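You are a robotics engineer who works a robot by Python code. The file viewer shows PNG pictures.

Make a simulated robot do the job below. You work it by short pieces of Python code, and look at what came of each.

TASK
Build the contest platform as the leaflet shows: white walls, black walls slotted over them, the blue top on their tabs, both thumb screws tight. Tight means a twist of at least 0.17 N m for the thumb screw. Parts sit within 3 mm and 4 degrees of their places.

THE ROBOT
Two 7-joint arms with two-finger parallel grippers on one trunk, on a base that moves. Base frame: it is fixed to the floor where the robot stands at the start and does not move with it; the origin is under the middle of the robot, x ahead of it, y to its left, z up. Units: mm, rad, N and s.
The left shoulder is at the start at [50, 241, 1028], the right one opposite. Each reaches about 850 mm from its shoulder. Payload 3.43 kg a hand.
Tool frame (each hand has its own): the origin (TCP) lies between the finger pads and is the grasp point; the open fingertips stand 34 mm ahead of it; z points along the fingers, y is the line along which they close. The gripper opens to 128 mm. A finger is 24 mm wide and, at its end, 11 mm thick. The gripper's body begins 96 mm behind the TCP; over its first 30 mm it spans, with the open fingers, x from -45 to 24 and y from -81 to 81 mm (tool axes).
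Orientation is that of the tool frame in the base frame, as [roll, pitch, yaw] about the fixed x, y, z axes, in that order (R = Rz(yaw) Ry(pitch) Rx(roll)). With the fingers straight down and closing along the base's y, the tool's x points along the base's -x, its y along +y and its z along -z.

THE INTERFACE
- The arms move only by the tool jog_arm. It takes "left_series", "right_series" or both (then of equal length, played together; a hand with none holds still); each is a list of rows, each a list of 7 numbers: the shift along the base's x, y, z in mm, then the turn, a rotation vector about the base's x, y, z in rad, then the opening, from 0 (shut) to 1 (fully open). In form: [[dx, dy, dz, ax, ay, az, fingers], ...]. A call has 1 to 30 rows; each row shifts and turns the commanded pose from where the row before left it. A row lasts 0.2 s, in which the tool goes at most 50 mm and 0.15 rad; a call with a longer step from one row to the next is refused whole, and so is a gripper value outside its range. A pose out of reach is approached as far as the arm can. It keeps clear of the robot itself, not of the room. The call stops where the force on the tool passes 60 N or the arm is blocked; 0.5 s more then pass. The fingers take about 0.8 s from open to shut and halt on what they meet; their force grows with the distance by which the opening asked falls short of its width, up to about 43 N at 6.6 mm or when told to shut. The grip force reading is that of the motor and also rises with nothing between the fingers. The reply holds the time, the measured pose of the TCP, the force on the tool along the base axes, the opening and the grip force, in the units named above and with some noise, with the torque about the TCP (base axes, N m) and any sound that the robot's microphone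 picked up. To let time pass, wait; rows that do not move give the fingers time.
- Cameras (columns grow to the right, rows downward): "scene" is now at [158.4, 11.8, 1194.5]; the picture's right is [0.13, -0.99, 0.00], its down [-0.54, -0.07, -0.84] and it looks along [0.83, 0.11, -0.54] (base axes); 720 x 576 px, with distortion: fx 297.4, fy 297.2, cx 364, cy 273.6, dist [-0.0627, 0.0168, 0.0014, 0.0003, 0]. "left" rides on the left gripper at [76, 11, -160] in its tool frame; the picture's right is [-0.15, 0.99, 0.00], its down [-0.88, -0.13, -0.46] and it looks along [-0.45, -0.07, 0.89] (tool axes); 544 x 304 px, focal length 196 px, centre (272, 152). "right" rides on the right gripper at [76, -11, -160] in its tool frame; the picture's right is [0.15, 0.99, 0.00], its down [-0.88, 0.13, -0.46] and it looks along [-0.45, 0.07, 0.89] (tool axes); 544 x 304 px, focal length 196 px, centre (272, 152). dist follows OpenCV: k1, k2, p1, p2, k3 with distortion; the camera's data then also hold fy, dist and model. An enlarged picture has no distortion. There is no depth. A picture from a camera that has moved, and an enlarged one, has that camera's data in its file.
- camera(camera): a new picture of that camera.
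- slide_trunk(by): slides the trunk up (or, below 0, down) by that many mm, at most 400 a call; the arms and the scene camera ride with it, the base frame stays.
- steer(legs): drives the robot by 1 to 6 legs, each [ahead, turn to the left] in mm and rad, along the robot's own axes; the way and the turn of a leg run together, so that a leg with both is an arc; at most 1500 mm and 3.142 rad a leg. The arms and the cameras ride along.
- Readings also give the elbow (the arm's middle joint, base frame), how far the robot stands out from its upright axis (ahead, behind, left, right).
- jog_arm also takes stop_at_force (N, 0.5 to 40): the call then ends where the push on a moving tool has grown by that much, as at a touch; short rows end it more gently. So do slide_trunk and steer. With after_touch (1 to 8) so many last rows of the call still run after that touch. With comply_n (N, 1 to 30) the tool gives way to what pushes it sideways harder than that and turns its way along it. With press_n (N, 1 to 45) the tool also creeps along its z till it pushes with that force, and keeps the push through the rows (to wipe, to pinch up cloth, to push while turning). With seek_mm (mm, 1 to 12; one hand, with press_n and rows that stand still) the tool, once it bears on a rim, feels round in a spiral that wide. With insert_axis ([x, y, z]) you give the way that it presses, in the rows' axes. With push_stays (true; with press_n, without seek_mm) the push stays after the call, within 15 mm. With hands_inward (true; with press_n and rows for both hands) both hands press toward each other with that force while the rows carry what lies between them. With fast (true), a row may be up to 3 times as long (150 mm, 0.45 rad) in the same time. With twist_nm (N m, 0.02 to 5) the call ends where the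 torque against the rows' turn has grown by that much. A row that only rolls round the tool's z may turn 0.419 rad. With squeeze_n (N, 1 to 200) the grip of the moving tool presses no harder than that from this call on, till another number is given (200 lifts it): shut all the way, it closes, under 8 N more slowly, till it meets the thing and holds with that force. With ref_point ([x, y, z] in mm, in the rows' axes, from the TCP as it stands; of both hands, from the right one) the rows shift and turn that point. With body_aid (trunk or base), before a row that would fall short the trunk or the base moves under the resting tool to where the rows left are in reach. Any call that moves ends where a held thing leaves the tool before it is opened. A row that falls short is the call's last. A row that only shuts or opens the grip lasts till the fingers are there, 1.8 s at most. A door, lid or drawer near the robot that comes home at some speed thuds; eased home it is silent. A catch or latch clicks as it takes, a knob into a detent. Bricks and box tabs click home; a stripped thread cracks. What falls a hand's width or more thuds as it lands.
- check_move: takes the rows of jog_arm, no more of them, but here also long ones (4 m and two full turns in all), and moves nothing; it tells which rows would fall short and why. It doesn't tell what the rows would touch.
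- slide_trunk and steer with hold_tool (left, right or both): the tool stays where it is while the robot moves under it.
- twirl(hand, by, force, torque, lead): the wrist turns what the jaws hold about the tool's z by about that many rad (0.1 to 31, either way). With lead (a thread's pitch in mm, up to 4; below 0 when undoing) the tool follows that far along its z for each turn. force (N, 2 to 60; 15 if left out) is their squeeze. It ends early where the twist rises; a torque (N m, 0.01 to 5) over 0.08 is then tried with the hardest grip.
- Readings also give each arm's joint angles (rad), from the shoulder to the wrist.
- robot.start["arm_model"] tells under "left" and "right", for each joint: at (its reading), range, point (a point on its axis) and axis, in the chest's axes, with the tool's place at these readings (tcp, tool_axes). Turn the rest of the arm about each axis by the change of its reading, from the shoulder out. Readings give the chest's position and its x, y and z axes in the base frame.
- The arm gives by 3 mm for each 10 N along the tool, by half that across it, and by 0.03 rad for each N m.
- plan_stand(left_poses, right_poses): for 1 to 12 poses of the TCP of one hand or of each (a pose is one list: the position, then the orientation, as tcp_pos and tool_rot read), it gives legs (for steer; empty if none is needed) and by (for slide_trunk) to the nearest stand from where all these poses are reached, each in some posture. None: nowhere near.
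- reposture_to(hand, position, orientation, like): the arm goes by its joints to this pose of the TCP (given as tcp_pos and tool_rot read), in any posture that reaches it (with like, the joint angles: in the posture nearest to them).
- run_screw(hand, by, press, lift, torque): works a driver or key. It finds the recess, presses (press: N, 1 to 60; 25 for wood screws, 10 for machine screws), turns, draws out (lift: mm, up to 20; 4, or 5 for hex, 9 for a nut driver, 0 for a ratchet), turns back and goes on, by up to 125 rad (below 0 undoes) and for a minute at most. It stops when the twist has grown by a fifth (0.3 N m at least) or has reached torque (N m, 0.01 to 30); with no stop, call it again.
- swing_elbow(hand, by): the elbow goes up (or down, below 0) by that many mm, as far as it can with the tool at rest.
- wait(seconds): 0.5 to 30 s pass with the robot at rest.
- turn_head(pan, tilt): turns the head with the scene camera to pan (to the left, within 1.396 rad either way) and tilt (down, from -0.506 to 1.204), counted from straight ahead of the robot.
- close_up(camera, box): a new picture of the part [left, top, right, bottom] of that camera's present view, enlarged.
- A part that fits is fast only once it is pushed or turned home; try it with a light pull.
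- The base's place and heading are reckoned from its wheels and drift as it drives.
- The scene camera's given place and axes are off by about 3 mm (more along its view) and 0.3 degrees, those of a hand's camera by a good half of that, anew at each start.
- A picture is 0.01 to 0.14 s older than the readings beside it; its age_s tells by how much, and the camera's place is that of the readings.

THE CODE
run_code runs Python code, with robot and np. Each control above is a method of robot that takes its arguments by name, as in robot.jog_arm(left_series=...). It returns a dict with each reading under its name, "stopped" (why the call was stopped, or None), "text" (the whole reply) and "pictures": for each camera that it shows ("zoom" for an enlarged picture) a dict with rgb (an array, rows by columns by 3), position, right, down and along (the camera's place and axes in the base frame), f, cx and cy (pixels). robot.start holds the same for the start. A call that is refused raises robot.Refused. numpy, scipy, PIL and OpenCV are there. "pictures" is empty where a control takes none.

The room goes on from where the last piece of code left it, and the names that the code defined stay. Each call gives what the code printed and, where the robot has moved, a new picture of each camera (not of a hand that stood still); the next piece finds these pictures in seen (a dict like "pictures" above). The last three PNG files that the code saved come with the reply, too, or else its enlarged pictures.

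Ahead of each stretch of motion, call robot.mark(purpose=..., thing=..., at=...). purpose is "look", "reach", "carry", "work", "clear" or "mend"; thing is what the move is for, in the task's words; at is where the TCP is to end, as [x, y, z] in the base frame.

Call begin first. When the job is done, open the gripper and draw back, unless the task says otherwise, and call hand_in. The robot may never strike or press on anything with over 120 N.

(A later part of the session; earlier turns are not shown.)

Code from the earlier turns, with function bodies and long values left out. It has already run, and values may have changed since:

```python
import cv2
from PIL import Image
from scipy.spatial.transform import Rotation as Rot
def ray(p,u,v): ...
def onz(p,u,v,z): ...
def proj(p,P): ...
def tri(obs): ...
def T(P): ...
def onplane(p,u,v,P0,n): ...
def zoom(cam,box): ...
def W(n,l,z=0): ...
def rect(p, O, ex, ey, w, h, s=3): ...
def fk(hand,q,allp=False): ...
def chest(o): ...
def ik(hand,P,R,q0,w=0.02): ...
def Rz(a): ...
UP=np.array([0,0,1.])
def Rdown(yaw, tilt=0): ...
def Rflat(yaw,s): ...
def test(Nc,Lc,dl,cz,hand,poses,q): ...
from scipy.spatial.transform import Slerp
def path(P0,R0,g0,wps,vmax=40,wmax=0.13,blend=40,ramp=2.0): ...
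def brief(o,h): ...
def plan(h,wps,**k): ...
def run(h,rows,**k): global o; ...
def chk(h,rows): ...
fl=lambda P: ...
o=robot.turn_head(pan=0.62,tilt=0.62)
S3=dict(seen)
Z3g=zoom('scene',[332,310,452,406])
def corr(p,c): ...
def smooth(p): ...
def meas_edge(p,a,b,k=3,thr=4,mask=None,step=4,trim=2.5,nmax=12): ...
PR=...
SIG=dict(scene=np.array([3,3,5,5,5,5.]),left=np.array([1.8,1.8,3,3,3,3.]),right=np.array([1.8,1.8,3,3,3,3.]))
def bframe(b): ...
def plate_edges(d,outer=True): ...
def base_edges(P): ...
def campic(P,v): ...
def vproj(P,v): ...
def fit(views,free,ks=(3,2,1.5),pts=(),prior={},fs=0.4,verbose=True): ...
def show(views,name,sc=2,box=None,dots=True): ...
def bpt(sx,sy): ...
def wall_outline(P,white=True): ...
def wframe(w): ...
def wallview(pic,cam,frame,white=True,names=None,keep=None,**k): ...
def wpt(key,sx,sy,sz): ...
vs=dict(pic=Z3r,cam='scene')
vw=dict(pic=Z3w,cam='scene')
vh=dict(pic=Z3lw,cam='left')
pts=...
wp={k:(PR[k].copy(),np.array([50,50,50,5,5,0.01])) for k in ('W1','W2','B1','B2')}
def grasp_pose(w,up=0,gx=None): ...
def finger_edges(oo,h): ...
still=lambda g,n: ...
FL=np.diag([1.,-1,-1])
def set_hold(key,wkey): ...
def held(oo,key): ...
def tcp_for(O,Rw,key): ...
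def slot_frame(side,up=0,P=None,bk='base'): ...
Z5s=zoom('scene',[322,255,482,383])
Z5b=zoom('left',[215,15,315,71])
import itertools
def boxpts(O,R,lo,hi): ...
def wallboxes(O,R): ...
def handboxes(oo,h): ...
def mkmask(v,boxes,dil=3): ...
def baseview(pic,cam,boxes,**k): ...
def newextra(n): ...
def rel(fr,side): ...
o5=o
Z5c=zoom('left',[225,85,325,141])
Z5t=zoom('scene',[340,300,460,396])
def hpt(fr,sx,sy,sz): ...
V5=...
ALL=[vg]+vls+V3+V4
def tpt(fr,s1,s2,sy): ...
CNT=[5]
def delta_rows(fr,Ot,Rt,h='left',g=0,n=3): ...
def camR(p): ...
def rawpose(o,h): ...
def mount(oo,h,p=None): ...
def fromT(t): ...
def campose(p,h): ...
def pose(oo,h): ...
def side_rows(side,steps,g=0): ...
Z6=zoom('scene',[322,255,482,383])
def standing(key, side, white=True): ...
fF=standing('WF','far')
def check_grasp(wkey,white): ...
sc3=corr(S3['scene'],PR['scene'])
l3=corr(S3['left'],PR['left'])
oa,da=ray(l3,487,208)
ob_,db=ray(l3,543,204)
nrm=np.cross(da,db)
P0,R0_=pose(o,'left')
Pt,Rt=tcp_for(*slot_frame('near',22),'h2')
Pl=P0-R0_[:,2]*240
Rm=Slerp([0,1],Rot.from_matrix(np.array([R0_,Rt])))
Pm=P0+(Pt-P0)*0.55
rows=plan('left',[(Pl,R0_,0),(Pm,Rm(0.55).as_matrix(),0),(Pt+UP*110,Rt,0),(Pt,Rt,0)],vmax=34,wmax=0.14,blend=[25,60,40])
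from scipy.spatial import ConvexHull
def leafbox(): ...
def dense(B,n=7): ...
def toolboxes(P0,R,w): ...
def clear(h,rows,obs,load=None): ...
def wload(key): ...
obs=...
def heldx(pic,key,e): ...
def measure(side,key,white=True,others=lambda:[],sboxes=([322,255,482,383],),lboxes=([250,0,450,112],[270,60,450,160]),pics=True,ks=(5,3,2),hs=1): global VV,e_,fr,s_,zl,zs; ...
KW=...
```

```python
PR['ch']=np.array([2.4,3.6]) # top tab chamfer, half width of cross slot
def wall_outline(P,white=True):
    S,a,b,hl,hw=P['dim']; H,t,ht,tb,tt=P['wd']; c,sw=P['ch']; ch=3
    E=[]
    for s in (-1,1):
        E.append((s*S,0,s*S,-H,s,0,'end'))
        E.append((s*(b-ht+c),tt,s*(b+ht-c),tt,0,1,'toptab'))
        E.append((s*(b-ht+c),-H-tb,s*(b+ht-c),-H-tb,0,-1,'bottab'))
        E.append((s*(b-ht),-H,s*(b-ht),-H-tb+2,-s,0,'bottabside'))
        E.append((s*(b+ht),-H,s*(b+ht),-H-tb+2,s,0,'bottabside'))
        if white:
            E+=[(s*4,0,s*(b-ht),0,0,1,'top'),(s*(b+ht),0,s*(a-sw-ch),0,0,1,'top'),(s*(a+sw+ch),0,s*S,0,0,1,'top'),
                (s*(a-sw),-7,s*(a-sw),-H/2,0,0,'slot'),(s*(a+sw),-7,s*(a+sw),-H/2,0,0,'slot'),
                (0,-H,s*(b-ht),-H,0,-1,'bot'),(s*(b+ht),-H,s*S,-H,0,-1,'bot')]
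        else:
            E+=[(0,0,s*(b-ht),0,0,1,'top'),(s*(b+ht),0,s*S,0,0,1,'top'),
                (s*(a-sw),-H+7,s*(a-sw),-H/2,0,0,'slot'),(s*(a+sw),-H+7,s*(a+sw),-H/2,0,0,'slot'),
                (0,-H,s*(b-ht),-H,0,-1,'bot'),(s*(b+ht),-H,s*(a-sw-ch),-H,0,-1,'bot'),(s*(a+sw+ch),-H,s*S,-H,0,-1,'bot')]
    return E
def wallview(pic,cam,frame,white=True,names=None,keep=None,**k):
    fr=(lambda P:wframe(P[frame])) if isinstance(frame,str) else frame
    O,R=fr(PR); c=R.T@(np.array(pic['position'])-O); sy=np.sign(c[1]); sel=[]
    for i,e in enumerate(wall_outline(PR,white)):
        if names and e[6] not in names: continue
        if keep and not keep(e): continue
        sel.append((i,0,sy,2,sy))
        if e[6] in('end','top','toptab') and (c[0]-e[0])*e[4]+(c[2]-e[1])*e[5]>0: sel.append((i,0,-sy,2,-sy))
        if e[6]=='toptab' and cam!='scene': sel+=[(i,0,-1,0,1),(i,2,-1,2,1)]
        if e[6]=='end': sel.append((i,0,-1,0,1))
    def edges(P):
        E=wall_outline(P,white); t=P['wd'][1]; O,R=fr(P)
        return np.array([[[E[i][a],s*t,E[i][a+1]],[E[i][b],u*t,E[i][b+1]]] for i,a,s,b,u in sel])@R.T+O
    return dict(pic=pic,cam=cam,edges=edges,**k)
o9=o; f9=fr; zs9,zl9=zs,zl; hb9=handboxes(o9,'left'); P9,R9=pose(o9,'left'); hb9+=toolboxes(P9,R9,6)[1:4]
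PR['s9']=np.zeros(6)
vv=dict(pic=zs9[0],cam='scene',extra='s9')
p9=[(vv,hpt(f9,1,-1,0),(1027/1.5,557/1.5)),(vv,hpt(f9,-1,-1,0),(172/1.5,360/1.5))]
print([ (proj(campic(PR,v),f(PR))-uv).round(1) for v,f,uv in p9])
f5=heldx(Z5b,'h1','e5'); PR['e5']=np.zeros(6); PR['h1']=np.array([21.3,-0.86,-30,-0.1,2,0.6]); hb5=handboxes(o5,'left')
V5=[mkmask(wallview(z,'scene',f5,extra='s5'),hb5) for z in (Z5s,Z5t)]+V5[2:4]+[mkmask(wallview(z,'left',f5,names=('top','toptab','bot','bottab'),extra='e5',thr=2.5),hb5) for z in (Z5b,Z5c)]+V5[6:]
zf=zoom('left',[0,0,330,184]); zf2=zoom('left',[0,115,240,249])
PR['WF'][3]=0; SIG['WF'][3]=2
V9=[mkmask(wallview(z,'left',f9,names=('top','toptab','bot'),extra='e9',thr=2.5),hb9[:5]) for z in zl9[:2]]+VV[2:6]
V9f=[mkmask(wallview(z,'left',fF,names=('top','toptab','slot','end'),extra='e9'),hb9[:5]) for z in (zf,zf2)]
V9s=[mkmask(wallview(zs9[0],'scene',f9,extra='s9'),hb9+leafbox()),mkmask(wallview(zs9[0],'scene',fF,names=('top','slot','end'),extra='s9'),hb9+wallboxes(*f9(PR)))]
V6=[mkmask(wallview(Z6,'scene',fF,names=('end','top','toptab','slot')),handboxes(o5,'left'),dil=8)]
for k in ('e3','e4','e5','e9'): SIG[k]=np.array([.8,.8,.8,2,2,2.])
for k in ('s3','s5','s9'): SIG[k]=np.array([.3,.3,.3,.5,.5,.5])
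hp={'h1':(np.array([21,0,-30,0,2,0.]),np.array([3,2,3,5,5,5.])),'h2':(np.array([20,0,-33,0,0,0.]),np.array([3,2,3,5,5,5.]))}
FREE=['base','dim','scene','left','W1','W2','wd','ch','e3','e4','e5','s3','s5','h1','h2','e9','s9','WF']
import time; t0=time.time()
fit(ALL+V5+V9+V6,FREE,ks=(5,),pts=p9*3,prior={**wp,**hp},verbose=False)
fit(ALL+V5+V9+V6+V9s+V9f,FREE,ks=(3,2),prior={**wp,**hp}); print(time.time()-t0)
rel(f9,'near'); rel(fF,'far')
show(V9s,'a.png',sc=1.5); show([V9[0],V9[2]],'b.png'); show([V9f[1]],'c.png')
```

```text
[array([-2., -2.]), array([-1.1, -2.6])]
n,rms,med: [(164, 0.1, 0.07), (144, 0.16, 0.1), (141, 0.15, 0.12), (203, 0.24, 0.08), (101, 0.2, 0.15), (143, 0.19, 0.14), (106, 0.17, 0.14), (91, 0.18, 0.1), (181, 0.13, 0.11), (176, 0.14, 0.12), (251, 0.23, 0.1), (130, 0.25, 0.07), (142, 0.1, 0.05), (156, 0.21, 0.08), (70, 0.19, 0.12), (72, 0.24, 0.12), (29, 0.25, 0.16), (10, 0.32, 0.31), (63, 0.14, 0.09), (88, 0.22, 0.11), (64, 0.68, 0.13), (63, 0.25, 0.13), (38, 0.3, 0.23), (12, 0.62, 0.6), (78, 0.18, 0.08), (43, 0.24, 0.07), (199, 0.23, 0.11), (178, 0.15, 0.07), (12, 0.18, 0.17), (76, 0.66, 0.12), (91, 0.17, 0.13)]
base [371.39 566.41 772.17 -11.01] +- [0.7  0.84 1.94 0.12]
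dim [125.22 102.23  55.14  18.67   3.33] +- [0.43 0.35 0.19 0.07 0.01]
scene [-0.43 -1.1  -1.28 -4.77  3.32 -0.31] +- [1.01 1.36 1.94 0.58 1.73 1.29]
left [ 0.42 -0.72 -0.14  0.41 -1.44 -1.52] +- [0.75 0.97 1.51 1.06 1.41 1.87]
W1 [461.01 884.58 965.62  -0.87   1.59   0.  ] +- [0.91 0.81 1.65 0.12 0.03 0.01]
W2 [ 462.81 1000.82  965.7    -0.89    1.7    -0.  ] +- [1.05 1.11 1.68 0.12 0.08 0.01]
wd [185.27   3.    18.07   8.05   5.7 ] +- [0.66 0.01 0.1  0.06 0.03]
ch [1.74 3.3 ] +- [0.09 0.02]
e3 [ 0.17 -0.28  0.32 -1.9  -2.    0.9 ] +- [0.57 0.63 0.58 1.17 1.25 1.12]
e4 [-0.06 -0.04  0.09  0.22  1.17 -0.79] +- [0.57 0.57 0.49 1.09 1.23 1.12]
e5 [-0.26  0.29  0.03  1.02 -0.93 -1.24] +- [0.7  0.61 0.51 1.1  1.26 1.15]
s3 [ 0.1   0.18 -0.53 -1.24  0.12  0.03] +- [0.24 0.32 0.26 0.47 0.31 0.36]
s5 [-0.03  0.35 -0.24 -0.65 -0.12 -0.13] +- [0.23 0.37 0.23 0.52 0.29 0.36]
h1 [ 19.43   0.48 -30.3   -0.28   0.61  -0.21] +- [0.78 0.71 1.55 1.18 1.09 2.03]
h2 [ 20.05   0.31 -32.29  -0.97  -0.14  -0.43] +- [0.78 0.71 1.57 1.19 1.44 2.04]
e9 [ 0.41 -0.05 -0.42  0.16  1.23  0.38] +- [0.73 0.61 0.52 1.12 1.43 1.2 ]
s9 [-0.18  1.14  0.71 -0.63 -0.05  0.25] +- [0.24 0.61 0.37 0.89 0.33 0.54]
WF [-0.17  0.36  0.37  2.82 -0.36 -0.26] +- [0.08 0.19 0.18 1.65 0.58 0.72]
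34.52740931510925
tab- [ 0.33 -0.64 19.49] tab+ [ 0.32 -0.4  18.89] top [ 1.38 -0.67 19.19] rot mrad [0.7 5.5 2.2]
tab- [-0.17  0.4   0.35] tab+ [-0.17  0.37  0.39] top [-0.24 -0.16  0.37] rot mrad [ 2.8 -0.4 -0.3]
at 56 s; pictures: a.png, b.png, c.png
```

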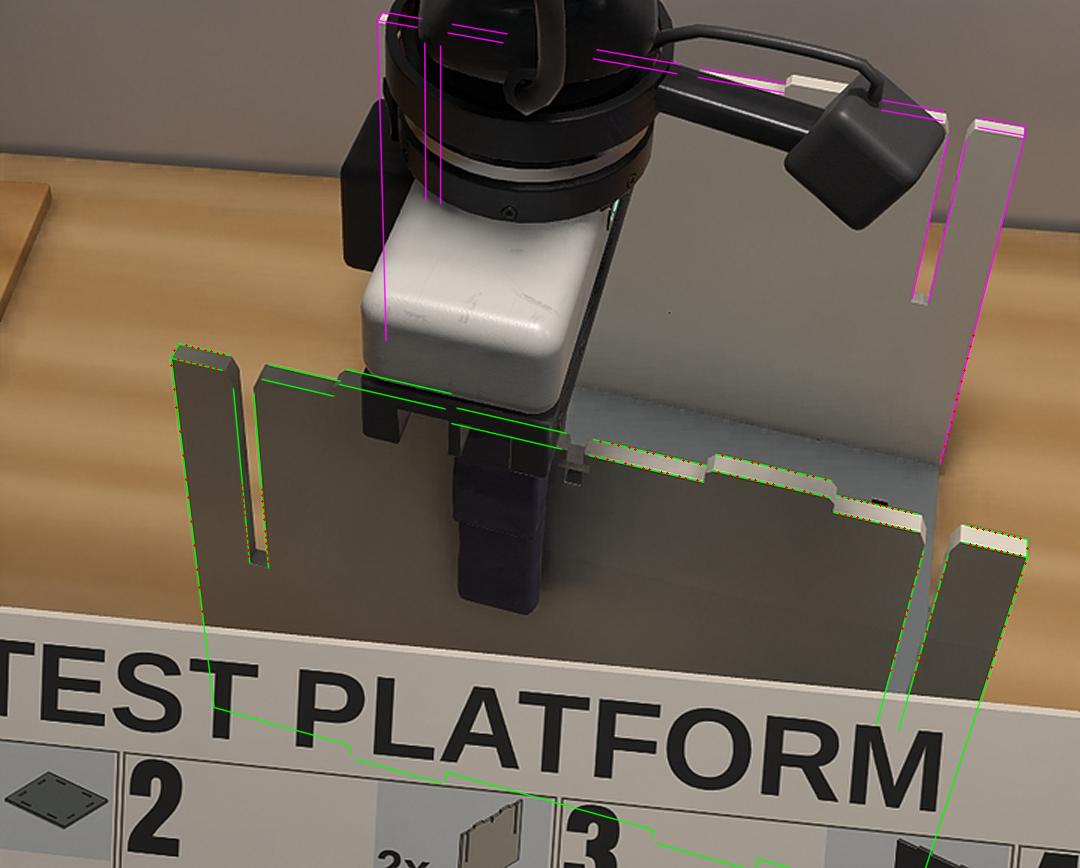

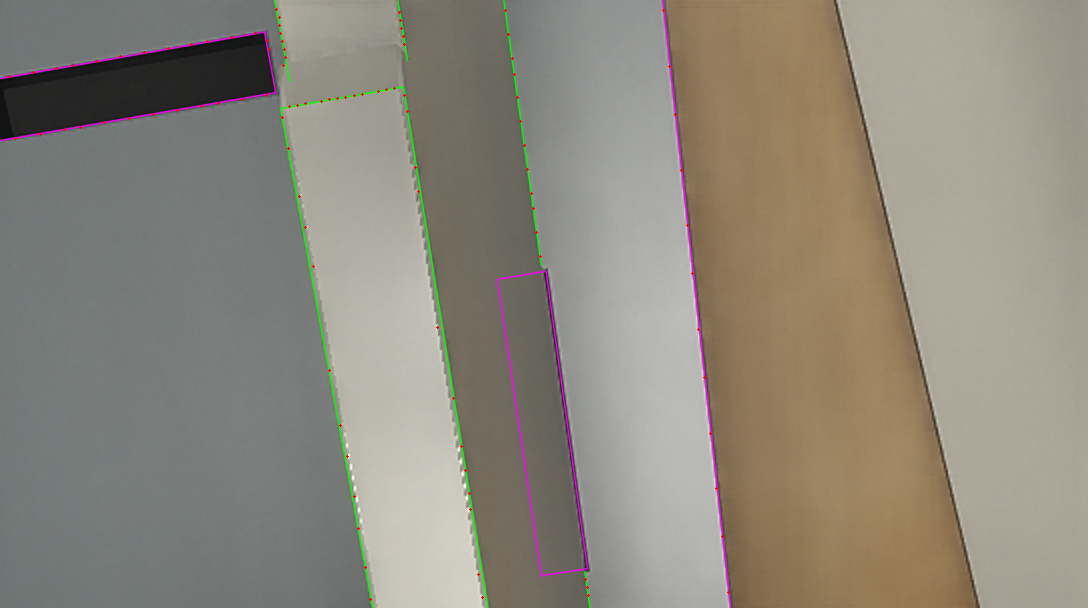

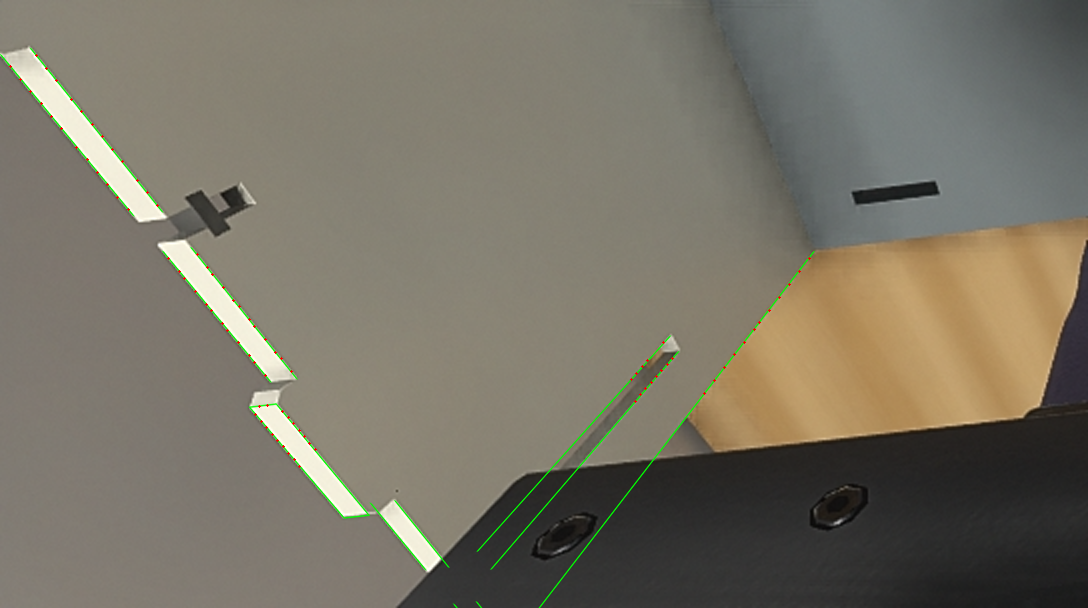

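```python
run('left',side_rows('near',[(-0.15,0.25,-3),(-0.15,0.25,-3),(0,0,-2.5)]))
KW['sboxes']=()
def measure(side,key,white=True,others=lambda:[],sboxes=([322,255,482,383],),lboxes=([250,0,450,112],[270,60,450,160]),pics=True,ks=(5,3,2),hs=1):
    global VV,fr,zs,zl,e_,s_
    CNT[0]+=1; e=e_=newextra(f'e{CNT[0]}'); s=s_=newextra(f's{CNT[0]}'); SIG[e]=SIG[e]*2.5
    hb=handboxes(o,'left'); ob=others(); hb2=hb+toolboxes(*pose(o,'left'),6)[1:4]
    zs=[zoom('scene',b) for b in sboxes]; zl=[zoom('left',b) for b in ([215,15,315,71],[225,85,325,141])+tuple(lboxes)]
    fr=heldx(zl[0],key,e)
    pri={key:(PR[key].copy(),hs*np.array([1,.5,1,3,2,2.])),'base':(PR['base'].copy(),np.array([.3,.3,.1,.06]))}
    for k in ks:
        wb=wallboxes(*fr(PR))
        VV=[mkmask(wallview(z,'left',fr,white,names=('top','toptab','bot'),extra=e,thr=2.5),hb) for z in zl[:2]]+[baseview(z,'left',hb+wb+ob,extra=e) for z in zl]
        VV+=[mkmask(wallview(z,'scene',fr,white,extra=s),hb2+leafbox()) for z in zs]+[baseview(z,'scene',hb2+wb+ob+leafbox(),extra=s) for z in zs]
        fit(VV,['base',key,e,s],ks=(k,),prior=pri,verbose=(k==ks[-1]))
    rel(fr,side)
    if pics: 
        show([VV[0],VV[2]],'a.png')
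        Image.fromarray(np.hstack([cv2.resize(z['rgb'][:,220:340],None,fx=3,fy=2,interpolation=cv2.INTER_CUBIC) for z in zl[:2]])).save('b.png')
measure('near','h2',hs=0.3,**KW)
```

```text
left T [274.1 604.6 937.1] rot [-3.139, 0.007, -2.63] F [-0.9, -0.3, -3.4] M [0.07, -0.05, -0.01] w 5.8 ff 43.4 q [1.824, 0.855, -2.028, 1.929, -1.51, 1.272, -0.208] stopped None
   | left joints allow a turn about the tool's z of: [2.793, -3.142]
n,rms,med: [(66, 0.63, 0.14), (64, 0.26, 0.14), (42, 0.3, 0.25), (12, 0.6, 0.61), (79, 0.18, 0.09), (38, 0.26, 0.08)]
base [371.34 566.41 772.16 -11.  ] +- [0.3  0.29 0.1  0.06]
h2 [ 20.05   0.3  -32.28  -0.87  -0.22  -0.43] +- [0.01 0.01 0.06 0.11 0.6  0.23]
e10 [-0.62  0.44 -0.42  3.11  4.26  3.35] +- [0.73 0.53 0.33 1.26 1.89 1.53]
s10 [0. 0. 0. 0. 0. 0.] +- [0.4 0.4 0.4 1.  1.  1. ]
tab- [ 0.74 -1.49 12.44] tab+ [ 0.74 -1.33 11.97] top [ 1.56 -0.97 12.21] rot mrad [-2.3  4.3  1.4]
at 57 s; pictures: scene, left, a.png, b.png
```

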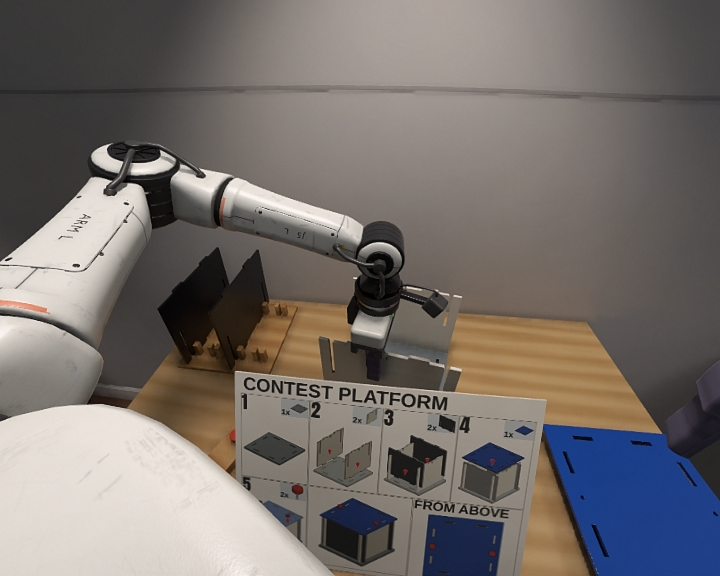

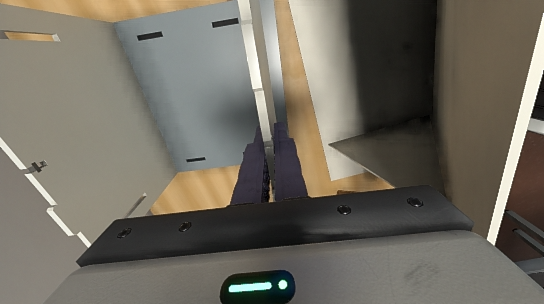

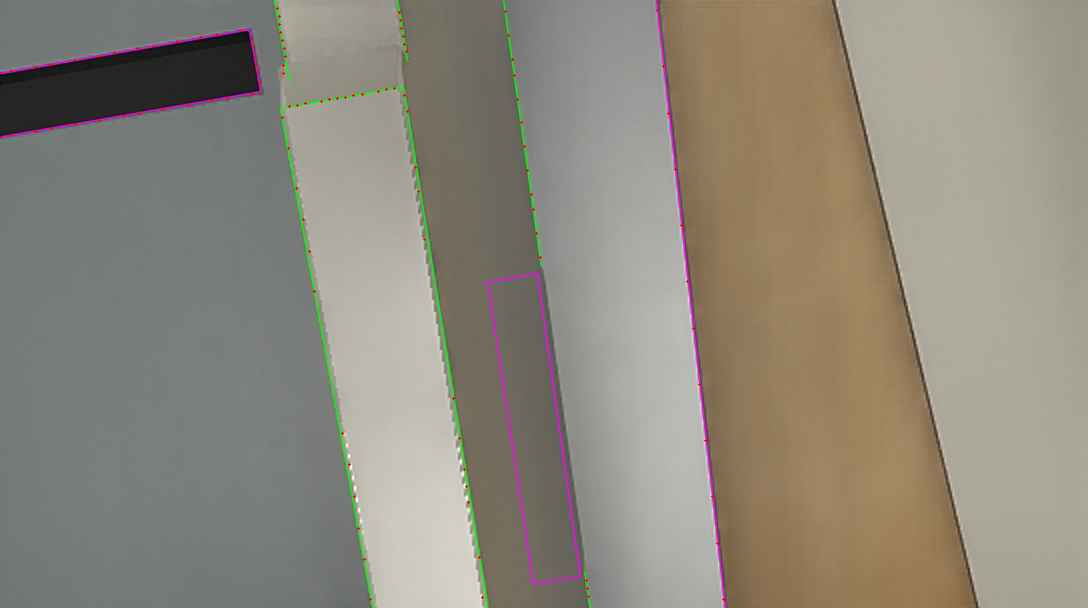

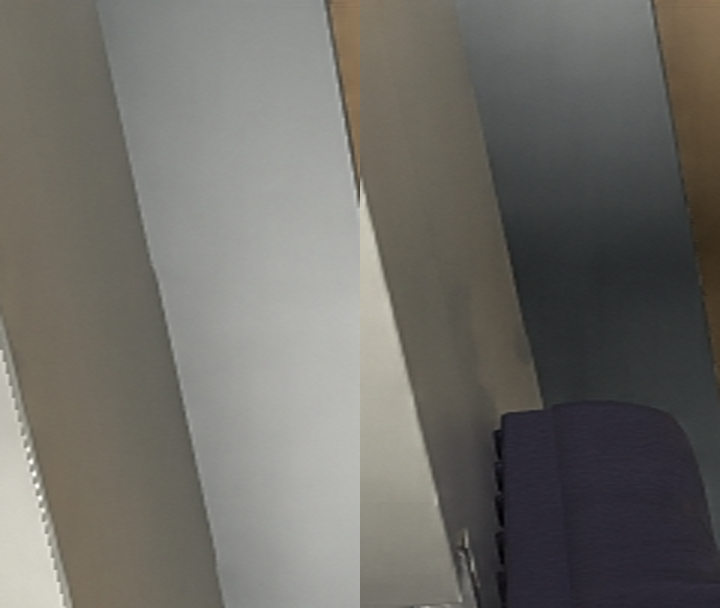

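```python
run('left',side_rows('near',[(-0.35,0.65,-1.2),(-0.35,0.65,-1.2)]))
measure('near','h2',hs=0.3,**KW)
```

```text
left T [274.6 604.8 935.4] rot [-3.139, 0.007, -2.63] F [0.1, -0.5, -2.5] M [0.06, -0.07, -0.02] w 5.8 ff 43.0 q [1.82, 0.855, -2.03, 1.929, -1.513, 1.269, -0.208] stopped None
   | left joints allow a turn about the tool's z of: [2.793, -3.142]
n,rms,med: [(66, 0.71, 0.13), (64, 0.38, 0.13), (42, 0.31, 0.26), (12, 0.63, 0.61), (79, 0.17, 0.08), (38, 0.29, 0.13)]
base [371.26 566.41 772.16 -11.  ] +- [0.31 0.29 0.1  0.06]
h2 [ 20.05   0.3  -32.29  -0.86  -0.29  -0.41] +- [0.01 0.01 0.06 0.11 0.6  0.23]
e11 [-1.59  0.39 -0.26  3.08  5.86  3.04] +- [0.86 0.53 0.36 1.29 2.16 1.65]
s11 [0. 0. 0. 0. 0. 0.] +- [0.4 0.4 0.4 1.  1.  1. ]
tab- [ 0.55 -0.63 10.59] tab+ [ 0.55 -0.49 10.19] top [ 1.24  0.31 10.39] rot mrad [-4.5  3.6  1.3]
at 58 s; pictures: scene, a.png, b.png
```

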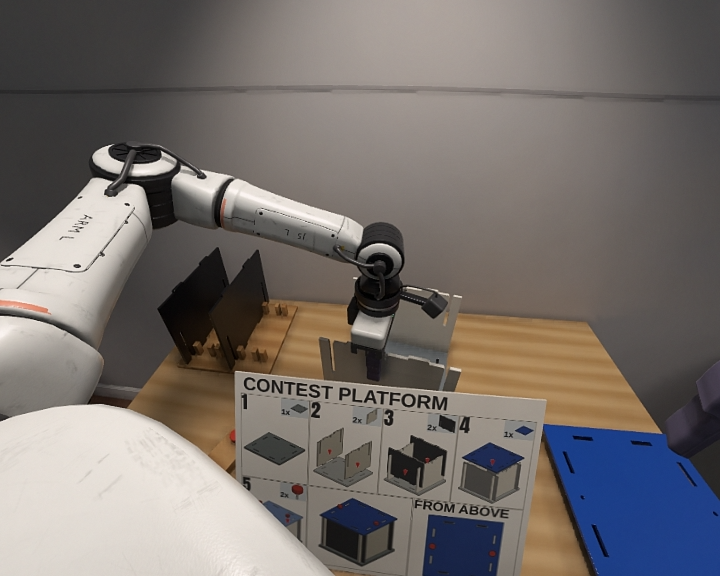

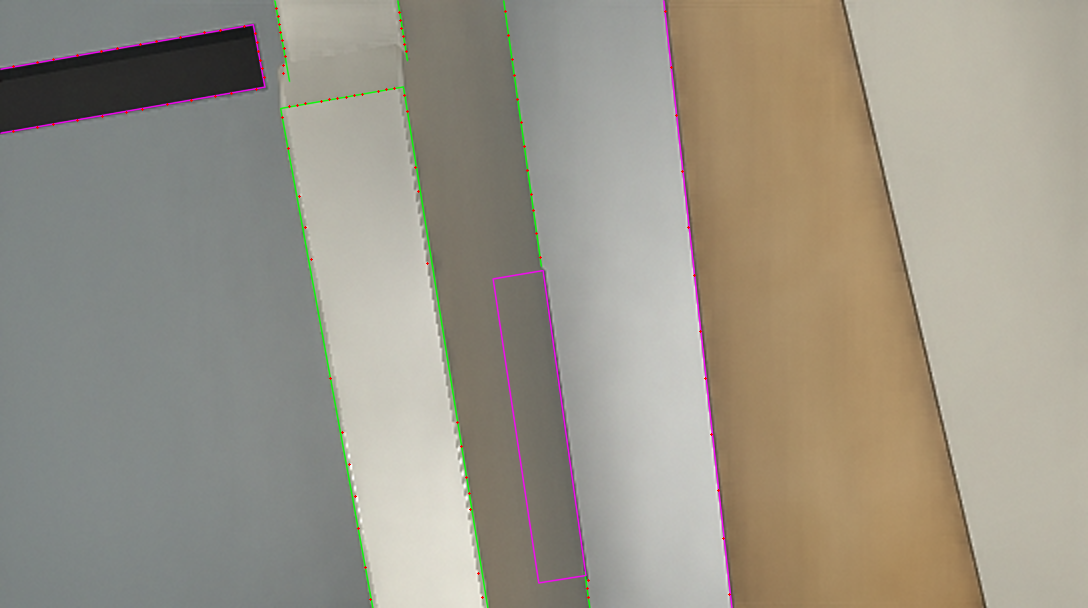

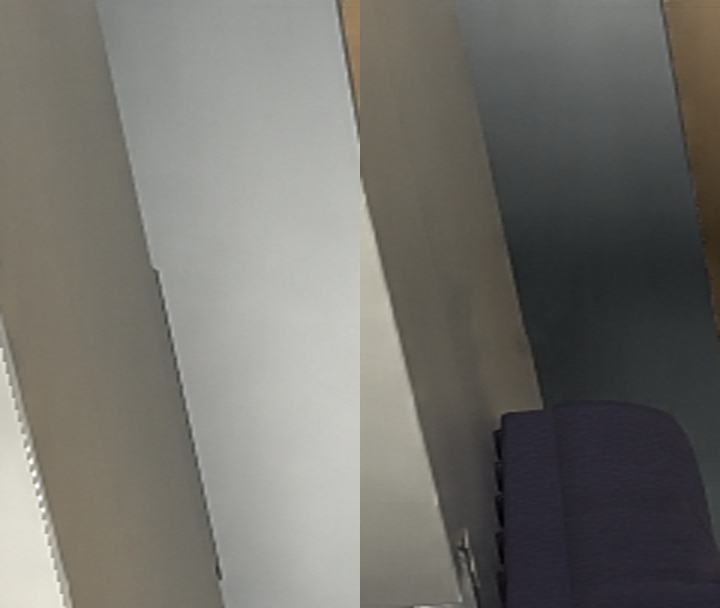

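```python
run('left',side_rows('near',[(-0.3,0.4,-0.7),(-0.2,0.3,-0.7),(0,0.1,-1)]+[(0,0,-1.2)]*8)+still(0,2),stop_at_force=7)
measure('near','h2',hs=0.3,**KW)
```

```text
left T [276.8 605.6 931.6] rot [-3.14, 0.002, -2.631] F [-0.2, 0.0, -2.7] M [-0.04, -0.01, 0.02] w 5.8 ff 43.0 q [1.812, 0.86, -2.03, 1.922, -1.517, 1.262, -0.22] stopped stopped in row 7 (left hand): the force on the tool changed by as much as was asked; the commanded pose now lies on the row's line, as far along as the tool got
   | left joints allow a turn about the tool's z of: [2.793, -3.142]
   | stopped in row 7 (left hand): the force on the tool changed by as much as was asked; the commanded pose now lies on the row's line, as far along as the tool got
n,rms,med: [(66, 0.73, 0.19), (64, 0.35, 0.13), (53, 0.4, 0.33), (21, 0.41, 0.18), (78, 0.18, 0.09), (39, 0.26, 0.13)]
base [371.18 566.41 772.15 -11.  ] +- [0.31 0.3  0.1  0.06]
h2 [ 20.04   0.31 -32.28  -0.9   -0.37  -0.47] +- [0.01 0.01 0.06 0.11 0.6  0.23]
e12 [-1.51  1.14 -1.06  5.24  5.54  1.31] +- [0.7  0.56 0.31 1.35 1.78 1.31]
s12 [0. 0. 0. 0. 0. 0.] +- [0.4 0.4 0.4 1.  1.  1. ]
tab- [-0.04  1.46  7.54] tab+ [-0.04  1.52  7.54] top [-0.05  2.34  7.54] rot mrad [-4.4 -0.   0.5]
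at 60 s; pictures: scene, a.png, b.png
```

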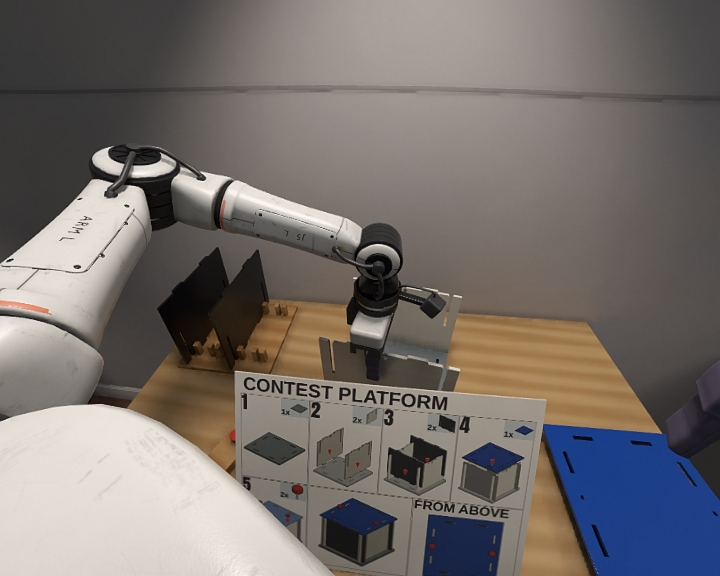

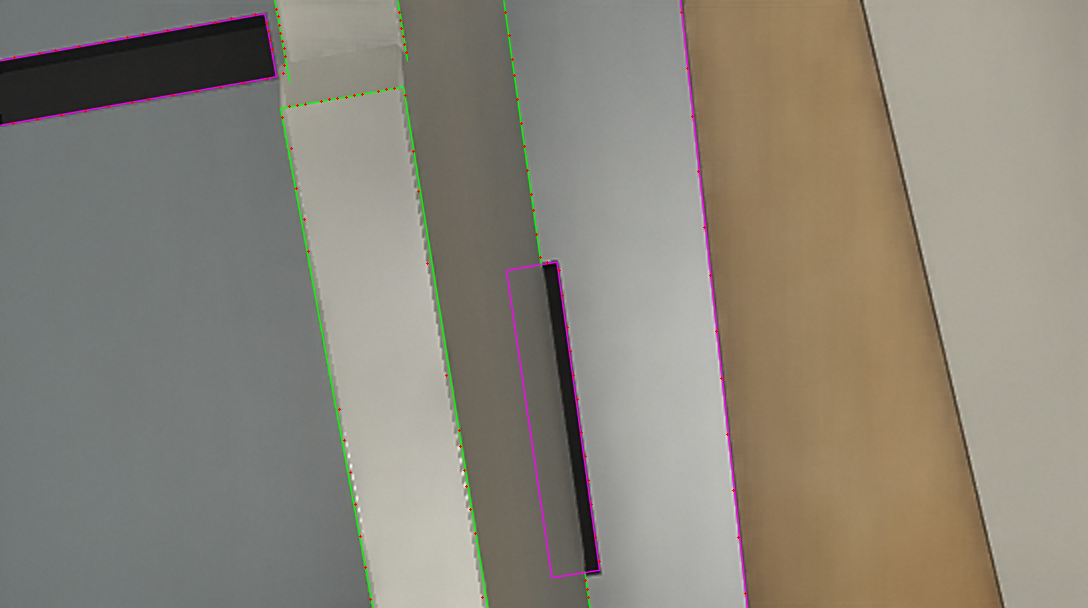

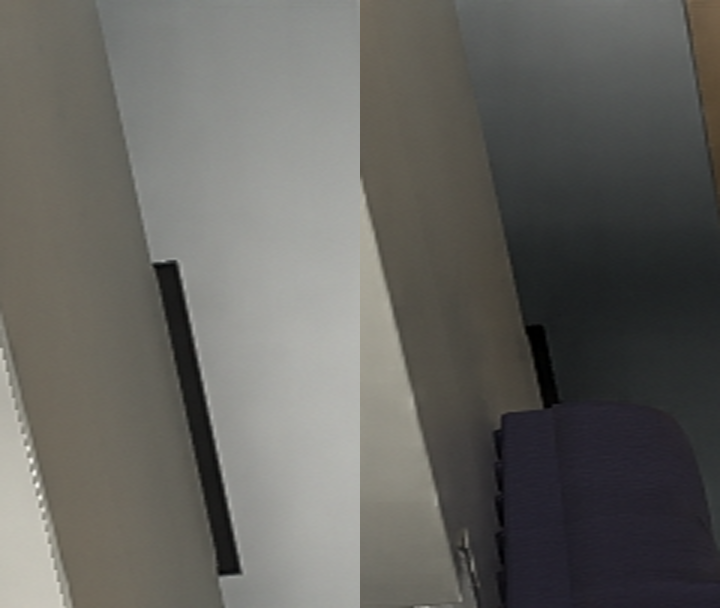

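```python
robot.mark(purpose='work',thing='second white wall',at=fl(pose(o,'left')[0]-UP*8))
run('left',side_rows('near',[(0,-0.4,-0.5),(0,-0.4,-0.4),(0,-0.4,-0.3),(0,-0.4,-0.2),(0,-0.3,-0.2),(0,-0.3,-0.2)])+still(0,2))
measure('near','h2',hs=0.3,**KW)
```

```text
left T [274.1 605.2 930.4] rot [-3.14, 0.004, -2.631] F [0.0, 0.2, -3.9] M [0.04, -0.04, 0.01] w 5.8 ff 42.7 q [1.81, 0.859, -2.032, 1.93, -1.522, 1.26, -0.209] stopped None
   | left_mean force: [0.33, -0.75, -3.27]
   | right_mean force: [-0.79, -0.27, -0.5]
   | left joints allow a turn about the tool's z of: [2.793, -3.142]
n,rms,med: [(65, 0.7, 0.17), (64, 0.39, 0.13), (42, 0.3, 0.26), (12, 0.68, 0.67), (80, 0.16, 0.08), (38, 0.23, 0.09)]
base [371.1  566.4  772.14 -11.  ] +- [0.31 0.3  0.1  0.06]
h2 [ 20.05   0.31 -32.29  -0.79  -0.44  -0.43] +- [0.01 0.01 0.06 0.11 0.6  0.24]
e13 [-1.09  1.   -0.69  2.94  4.52  1.81] +- [0.76 0.54 0.33 1.27 1.95 1.49]
s13 [0. 0. 0. 0. 0. 0.] +- [0.4 0.4 0.4 1.  1.  1. ]
tab- [ 0.21 -0.98  6.16] tab+ [ 0.21 -0.94  6.07] top [ 0.37 -0.37  6.12] rot mrad [-3.1  0.8  0.4]
at 61 s; pictures: scene, a.png, b.png
```

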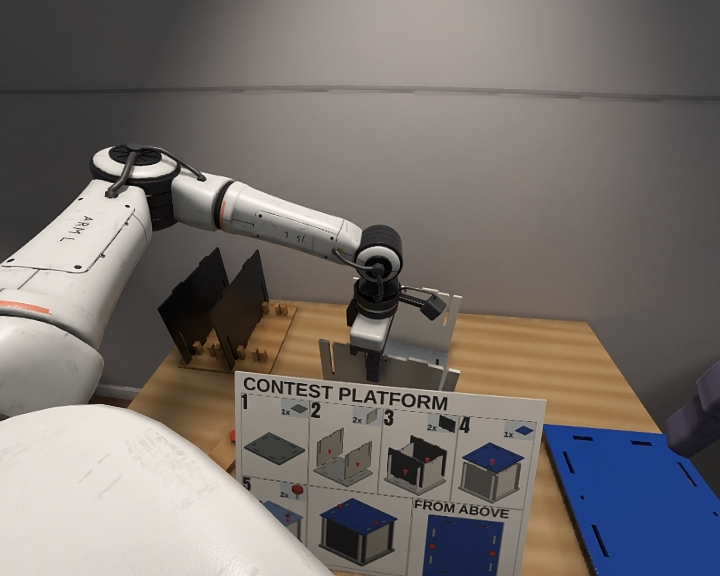

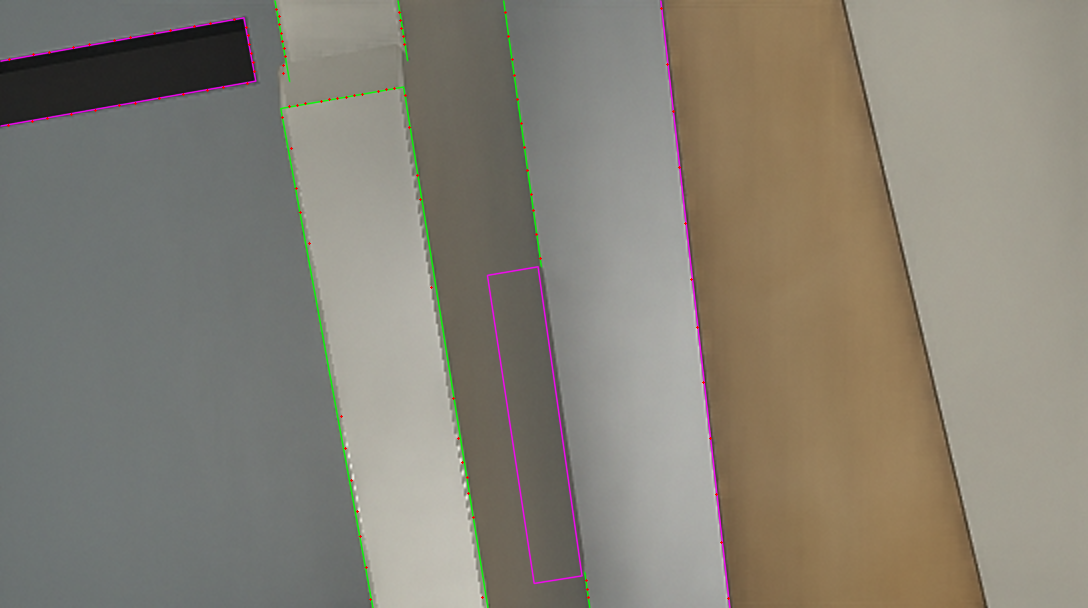

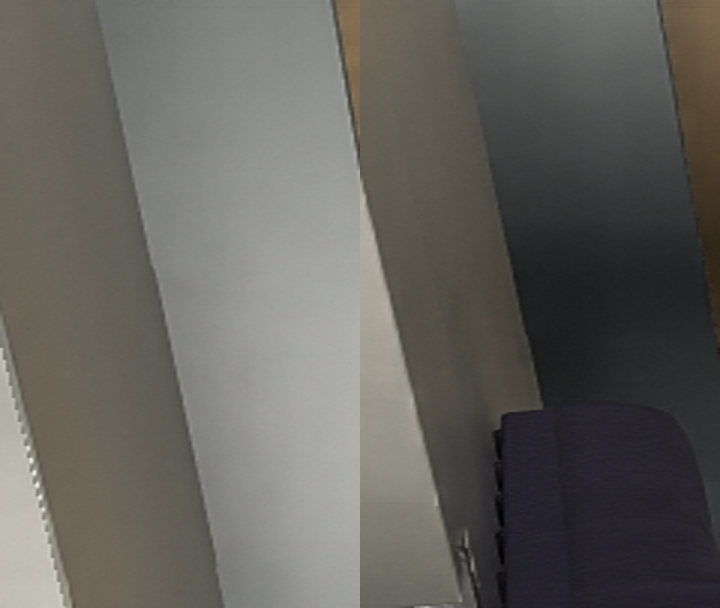

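```python
run('left',side_rows('near',[(0,0.2,-1),(0,0.2,-1)]+[(0,0,-1.2)]*6)+still(0,2),stop_at_force=8)
measure('near','h2',hs=0.3,**KW)
```

```text
left T [274.2 605.5 924.1] rot [-3.14, 0.002, -2.631] F [-0.6, -0.9, -2.0] M [-0.02, 0.0, 0.03] w 5.8 ff 42.4 q [1.794, 0.859, -2.033, 1.925, -1.536, 1.248, -0.209] stopped stopped in row 10 (left hand): the force on the tool changed by as much as was asked; the commanded pose now lies on the row's line, as far along as the tool got
   | left_mean force: [1.97, 1.42, 3.99]
   | right_mean force: [0.57, -0.23, 0.0]
   | left joints allow a turn about the tool's z of: [2.793, -3.142]
   | stopped in row 10 (left hand): the force on the tool changed by as much as was asked; the commanded pose now lies on the row's line, as far along as the tool got
n,rms,med: [(65, 0.69, 0.15), (62, 0.33, 0.12), (42, 0.29, 0.26), (12, 0.48, 0.4), (80, 0.18, 0.1), (32, 0.25, 0.1)]
base [371.01 566.38 772.14 -10.99] +- [0.32 0.3  0.1  0.06]
h2 [ 20.05   0.31 -32.3   -0.83  -0.5   -0.32] +- [0.01 0.01 0.06 0.12 0.6  0.24]
e14 [-1.66  1.26 -0.23  4.7   4.81  1.89] +- [0.79 0.56 0.34 1.34 2.03 1.54]
s14 [0. 0. 0. 0. 0. 0.] +- [0.4 0.4 0.4 1.  1.  1. ]
tab- [ 0.14 -0.29 -0.62] tab+ [ 0.14 -0.24 -0.5 ] top [-0.06  0.29 -0.56] rot mrad [-2.9 -1.   0.4]
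at 64 s; pictures: scene, left, a.png, b.png
```

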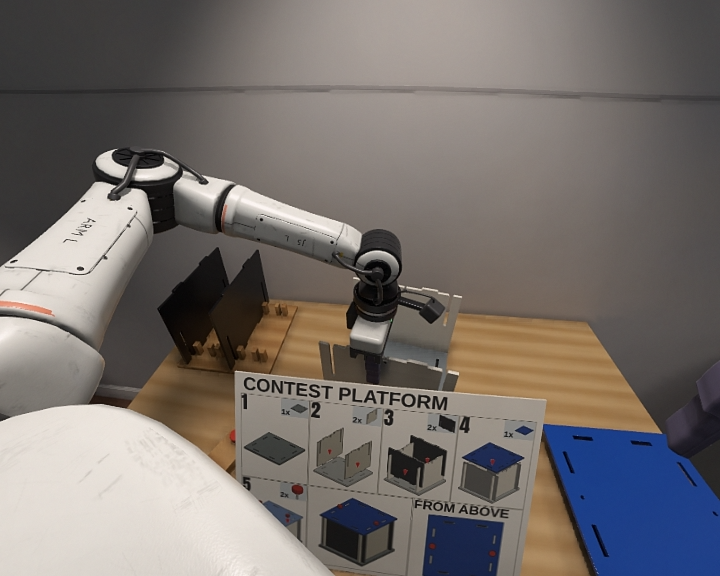

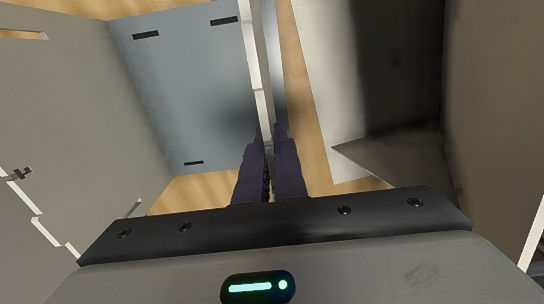

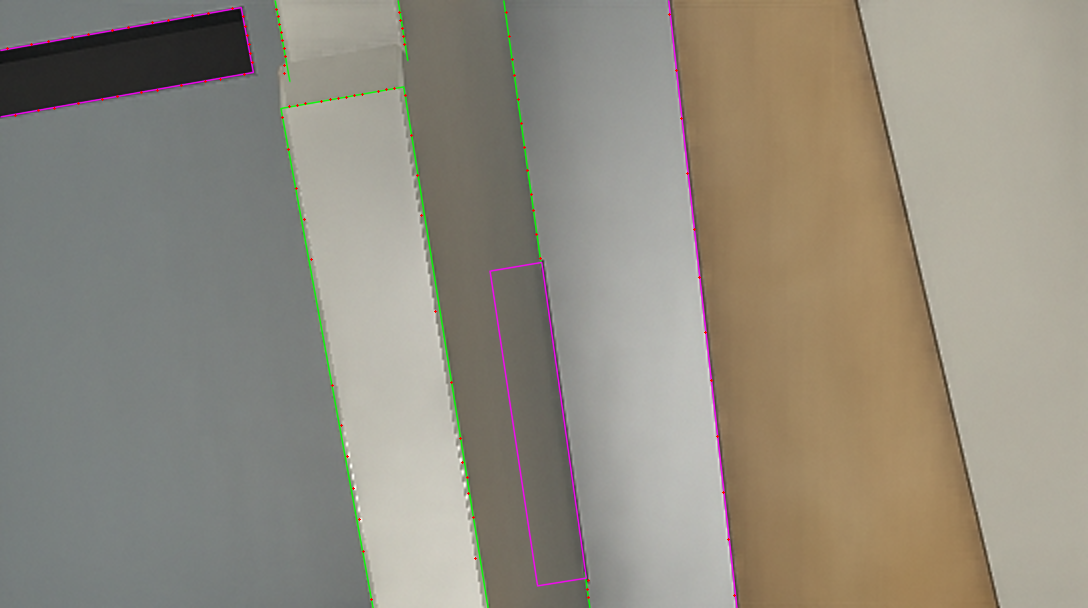

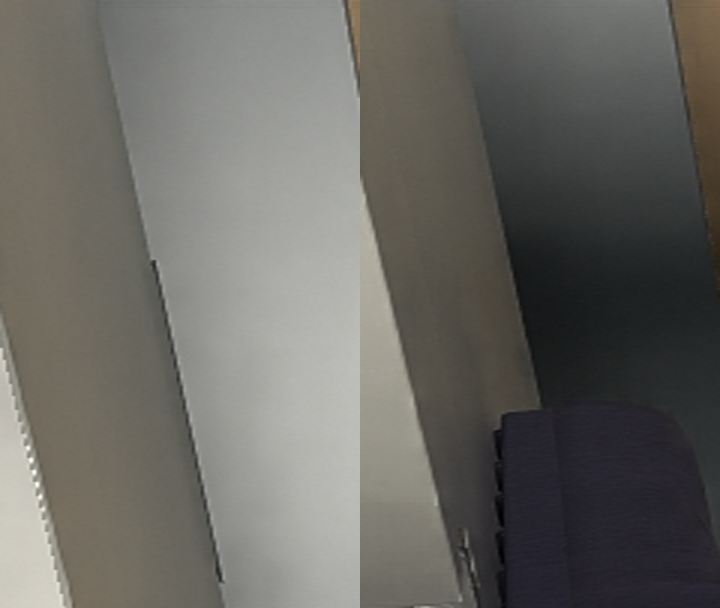

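```python
vs['extra']='s3';vw['extra']='s3';vh['extra']='e3'
fit([],['B1','B2'],ks=(1,),pts=pts[9:],prior={k:(np.array([462,1000,965.65,-0.88,1.65,0]),np.array([10,200,.3,.08,.1,.01])) for k in ('B1','B2')})
robot.mark(purpose='clear',thing='second white wall',at=fl(pose(o,'left')[0]+UP*110))
run('left',still(0.1,1)+still(0.18,2))
P0,R0_=pose(o,'left')
Pg,Rg=grasp_pose(PR['B1'],0); Pa,_=grasp_pose(PR['B1'],115)
rows=plan('left',[(P0+UP*125,R0_,0.22),(Pa,Rg,0.22),(Pg,Rg,0.19)],vmax=35,wmax=0.14,blend=[30,30])
obs={'leaf':leafbox(),'far':wallboxes(*slot_frame('far')),'B2':wallboxes(*wframe(PR['B2']))}
if clear('left',rows,obs)>15 and 'every row' in chk('left',rows):
    robot.mark(purpose='reach',thing='first black wall',at=fl(Pg))
    run('left',rows)
    check_grasp('B1',False)
    Z7=zoom('scene',[300,268,470,404]); fN=standing('WN','near'); SIG['WF'][3]=50; newextra('s15')
    V7=[mkmask(wallview(Z7,'scene',fN,names=('end','top','toptab','slot'),extra='s15'),leafbox()),mkmask(wallview(Z7,'scene',fF,names=('end','top','toptab','slot'),extra='s15'),leafbox())]
    fit(V7,['WN','WF'],ks=(4,2)); rel(fN,'near'); rel(fF,'far'); show(V7,'b.png',sc=1.5)
```

```text
n,rms,med: []
pts [[0.4, -0.3], [0.2, -0.0], [-0.3, 0.3], [-0.7, 0.6], [-0.5, 0.1], [1.3, -0.6], [0.0, 0.1], [-0.2, 0.2]]
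B1 [462.08 942.35 965.61  -0.87   1.63  -0.  ] +- [0.4  0.37 0.27 0.07 0.09 0.01]
B2 [ 464.07 1059.08  965.57   -0.83    1.65   -0.  ] +- [0.35 0.45 0.28 0.1  0.09 0.01]
left T [274.2 605.2 924.3] rot [-3.138, 0.0, -2.631] F [-0.3, -0.5, -0.7] M [0.0, 0.01, 0.0] w 22.7 ff 0.1 q [1.794, 0.859, -2.033, 1.925, -1.536, 1.246, -0.211] stopped None
   | left_mean force: [0.04, 0.28, -0.42]
   | right_mean force: [-0.1, -0.13, 0.35]
   | left joints allow a turn about the tool's z of: [2.793, -3.142]
{('hand', 'leaf'): (21.0, 0), ('hand', 'far'): (117.0, 11), ('hand', 'B2'): (63.7, 21)}
22 every row is in reach
left T [442.6 942.6 935.1] rot [-3.112, 0.001, -0.881] F [0.0, 0.0, 0.5] M [0.0, 0.01, -0.02] w 24.8 ff 0.0 q [1.913, 1.393, -2.14, 1.293, -1.477, 1.377, 0.387] stopped None
   | left joints allow a turn about the tool's z of: [3.316, -2.618]
n,rms,med: [(57, 0.52, 0.19), (60, 0.74, 0.23)]
B1 [462.12 943.46 964.3   -0.92   1.63  -0.  ] +- [0.02 0.03 0.13 0.02 0.01 0.01]
wall in tool [ 19.451  -2.004 -29.217] [-2.478  2.556  2.324]
n,rms,med: [(248, 0.2, 0.05), (228, 0.29, 0.11)]
WN [ 0.33  0.69  0.49 -1.71 -0.5  -0.07] +- [0.12 0.37 0.15 2.27 0.88 0.72]
WF [-0.34  0.92  0.42 -2.8   0.17 -0.12] +- [0.07 0.38 0.17 2.71 0.56 0.81]
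tab- [0.33 0.68 0.46] tab+ [0.33 0.67 0.52] top [0.24 1.01 0.49] rot mrad [-1.7 -0.5 -0.1]
tab- [-0.34  0.91  0.43] tab+ [-0.34  0.89  0.41] top [-0.31  1.44  0.42] rot mrad [-2.8  0.2 -0.1]
at 70 s; pictures: scene, left, a.png, b.png
```

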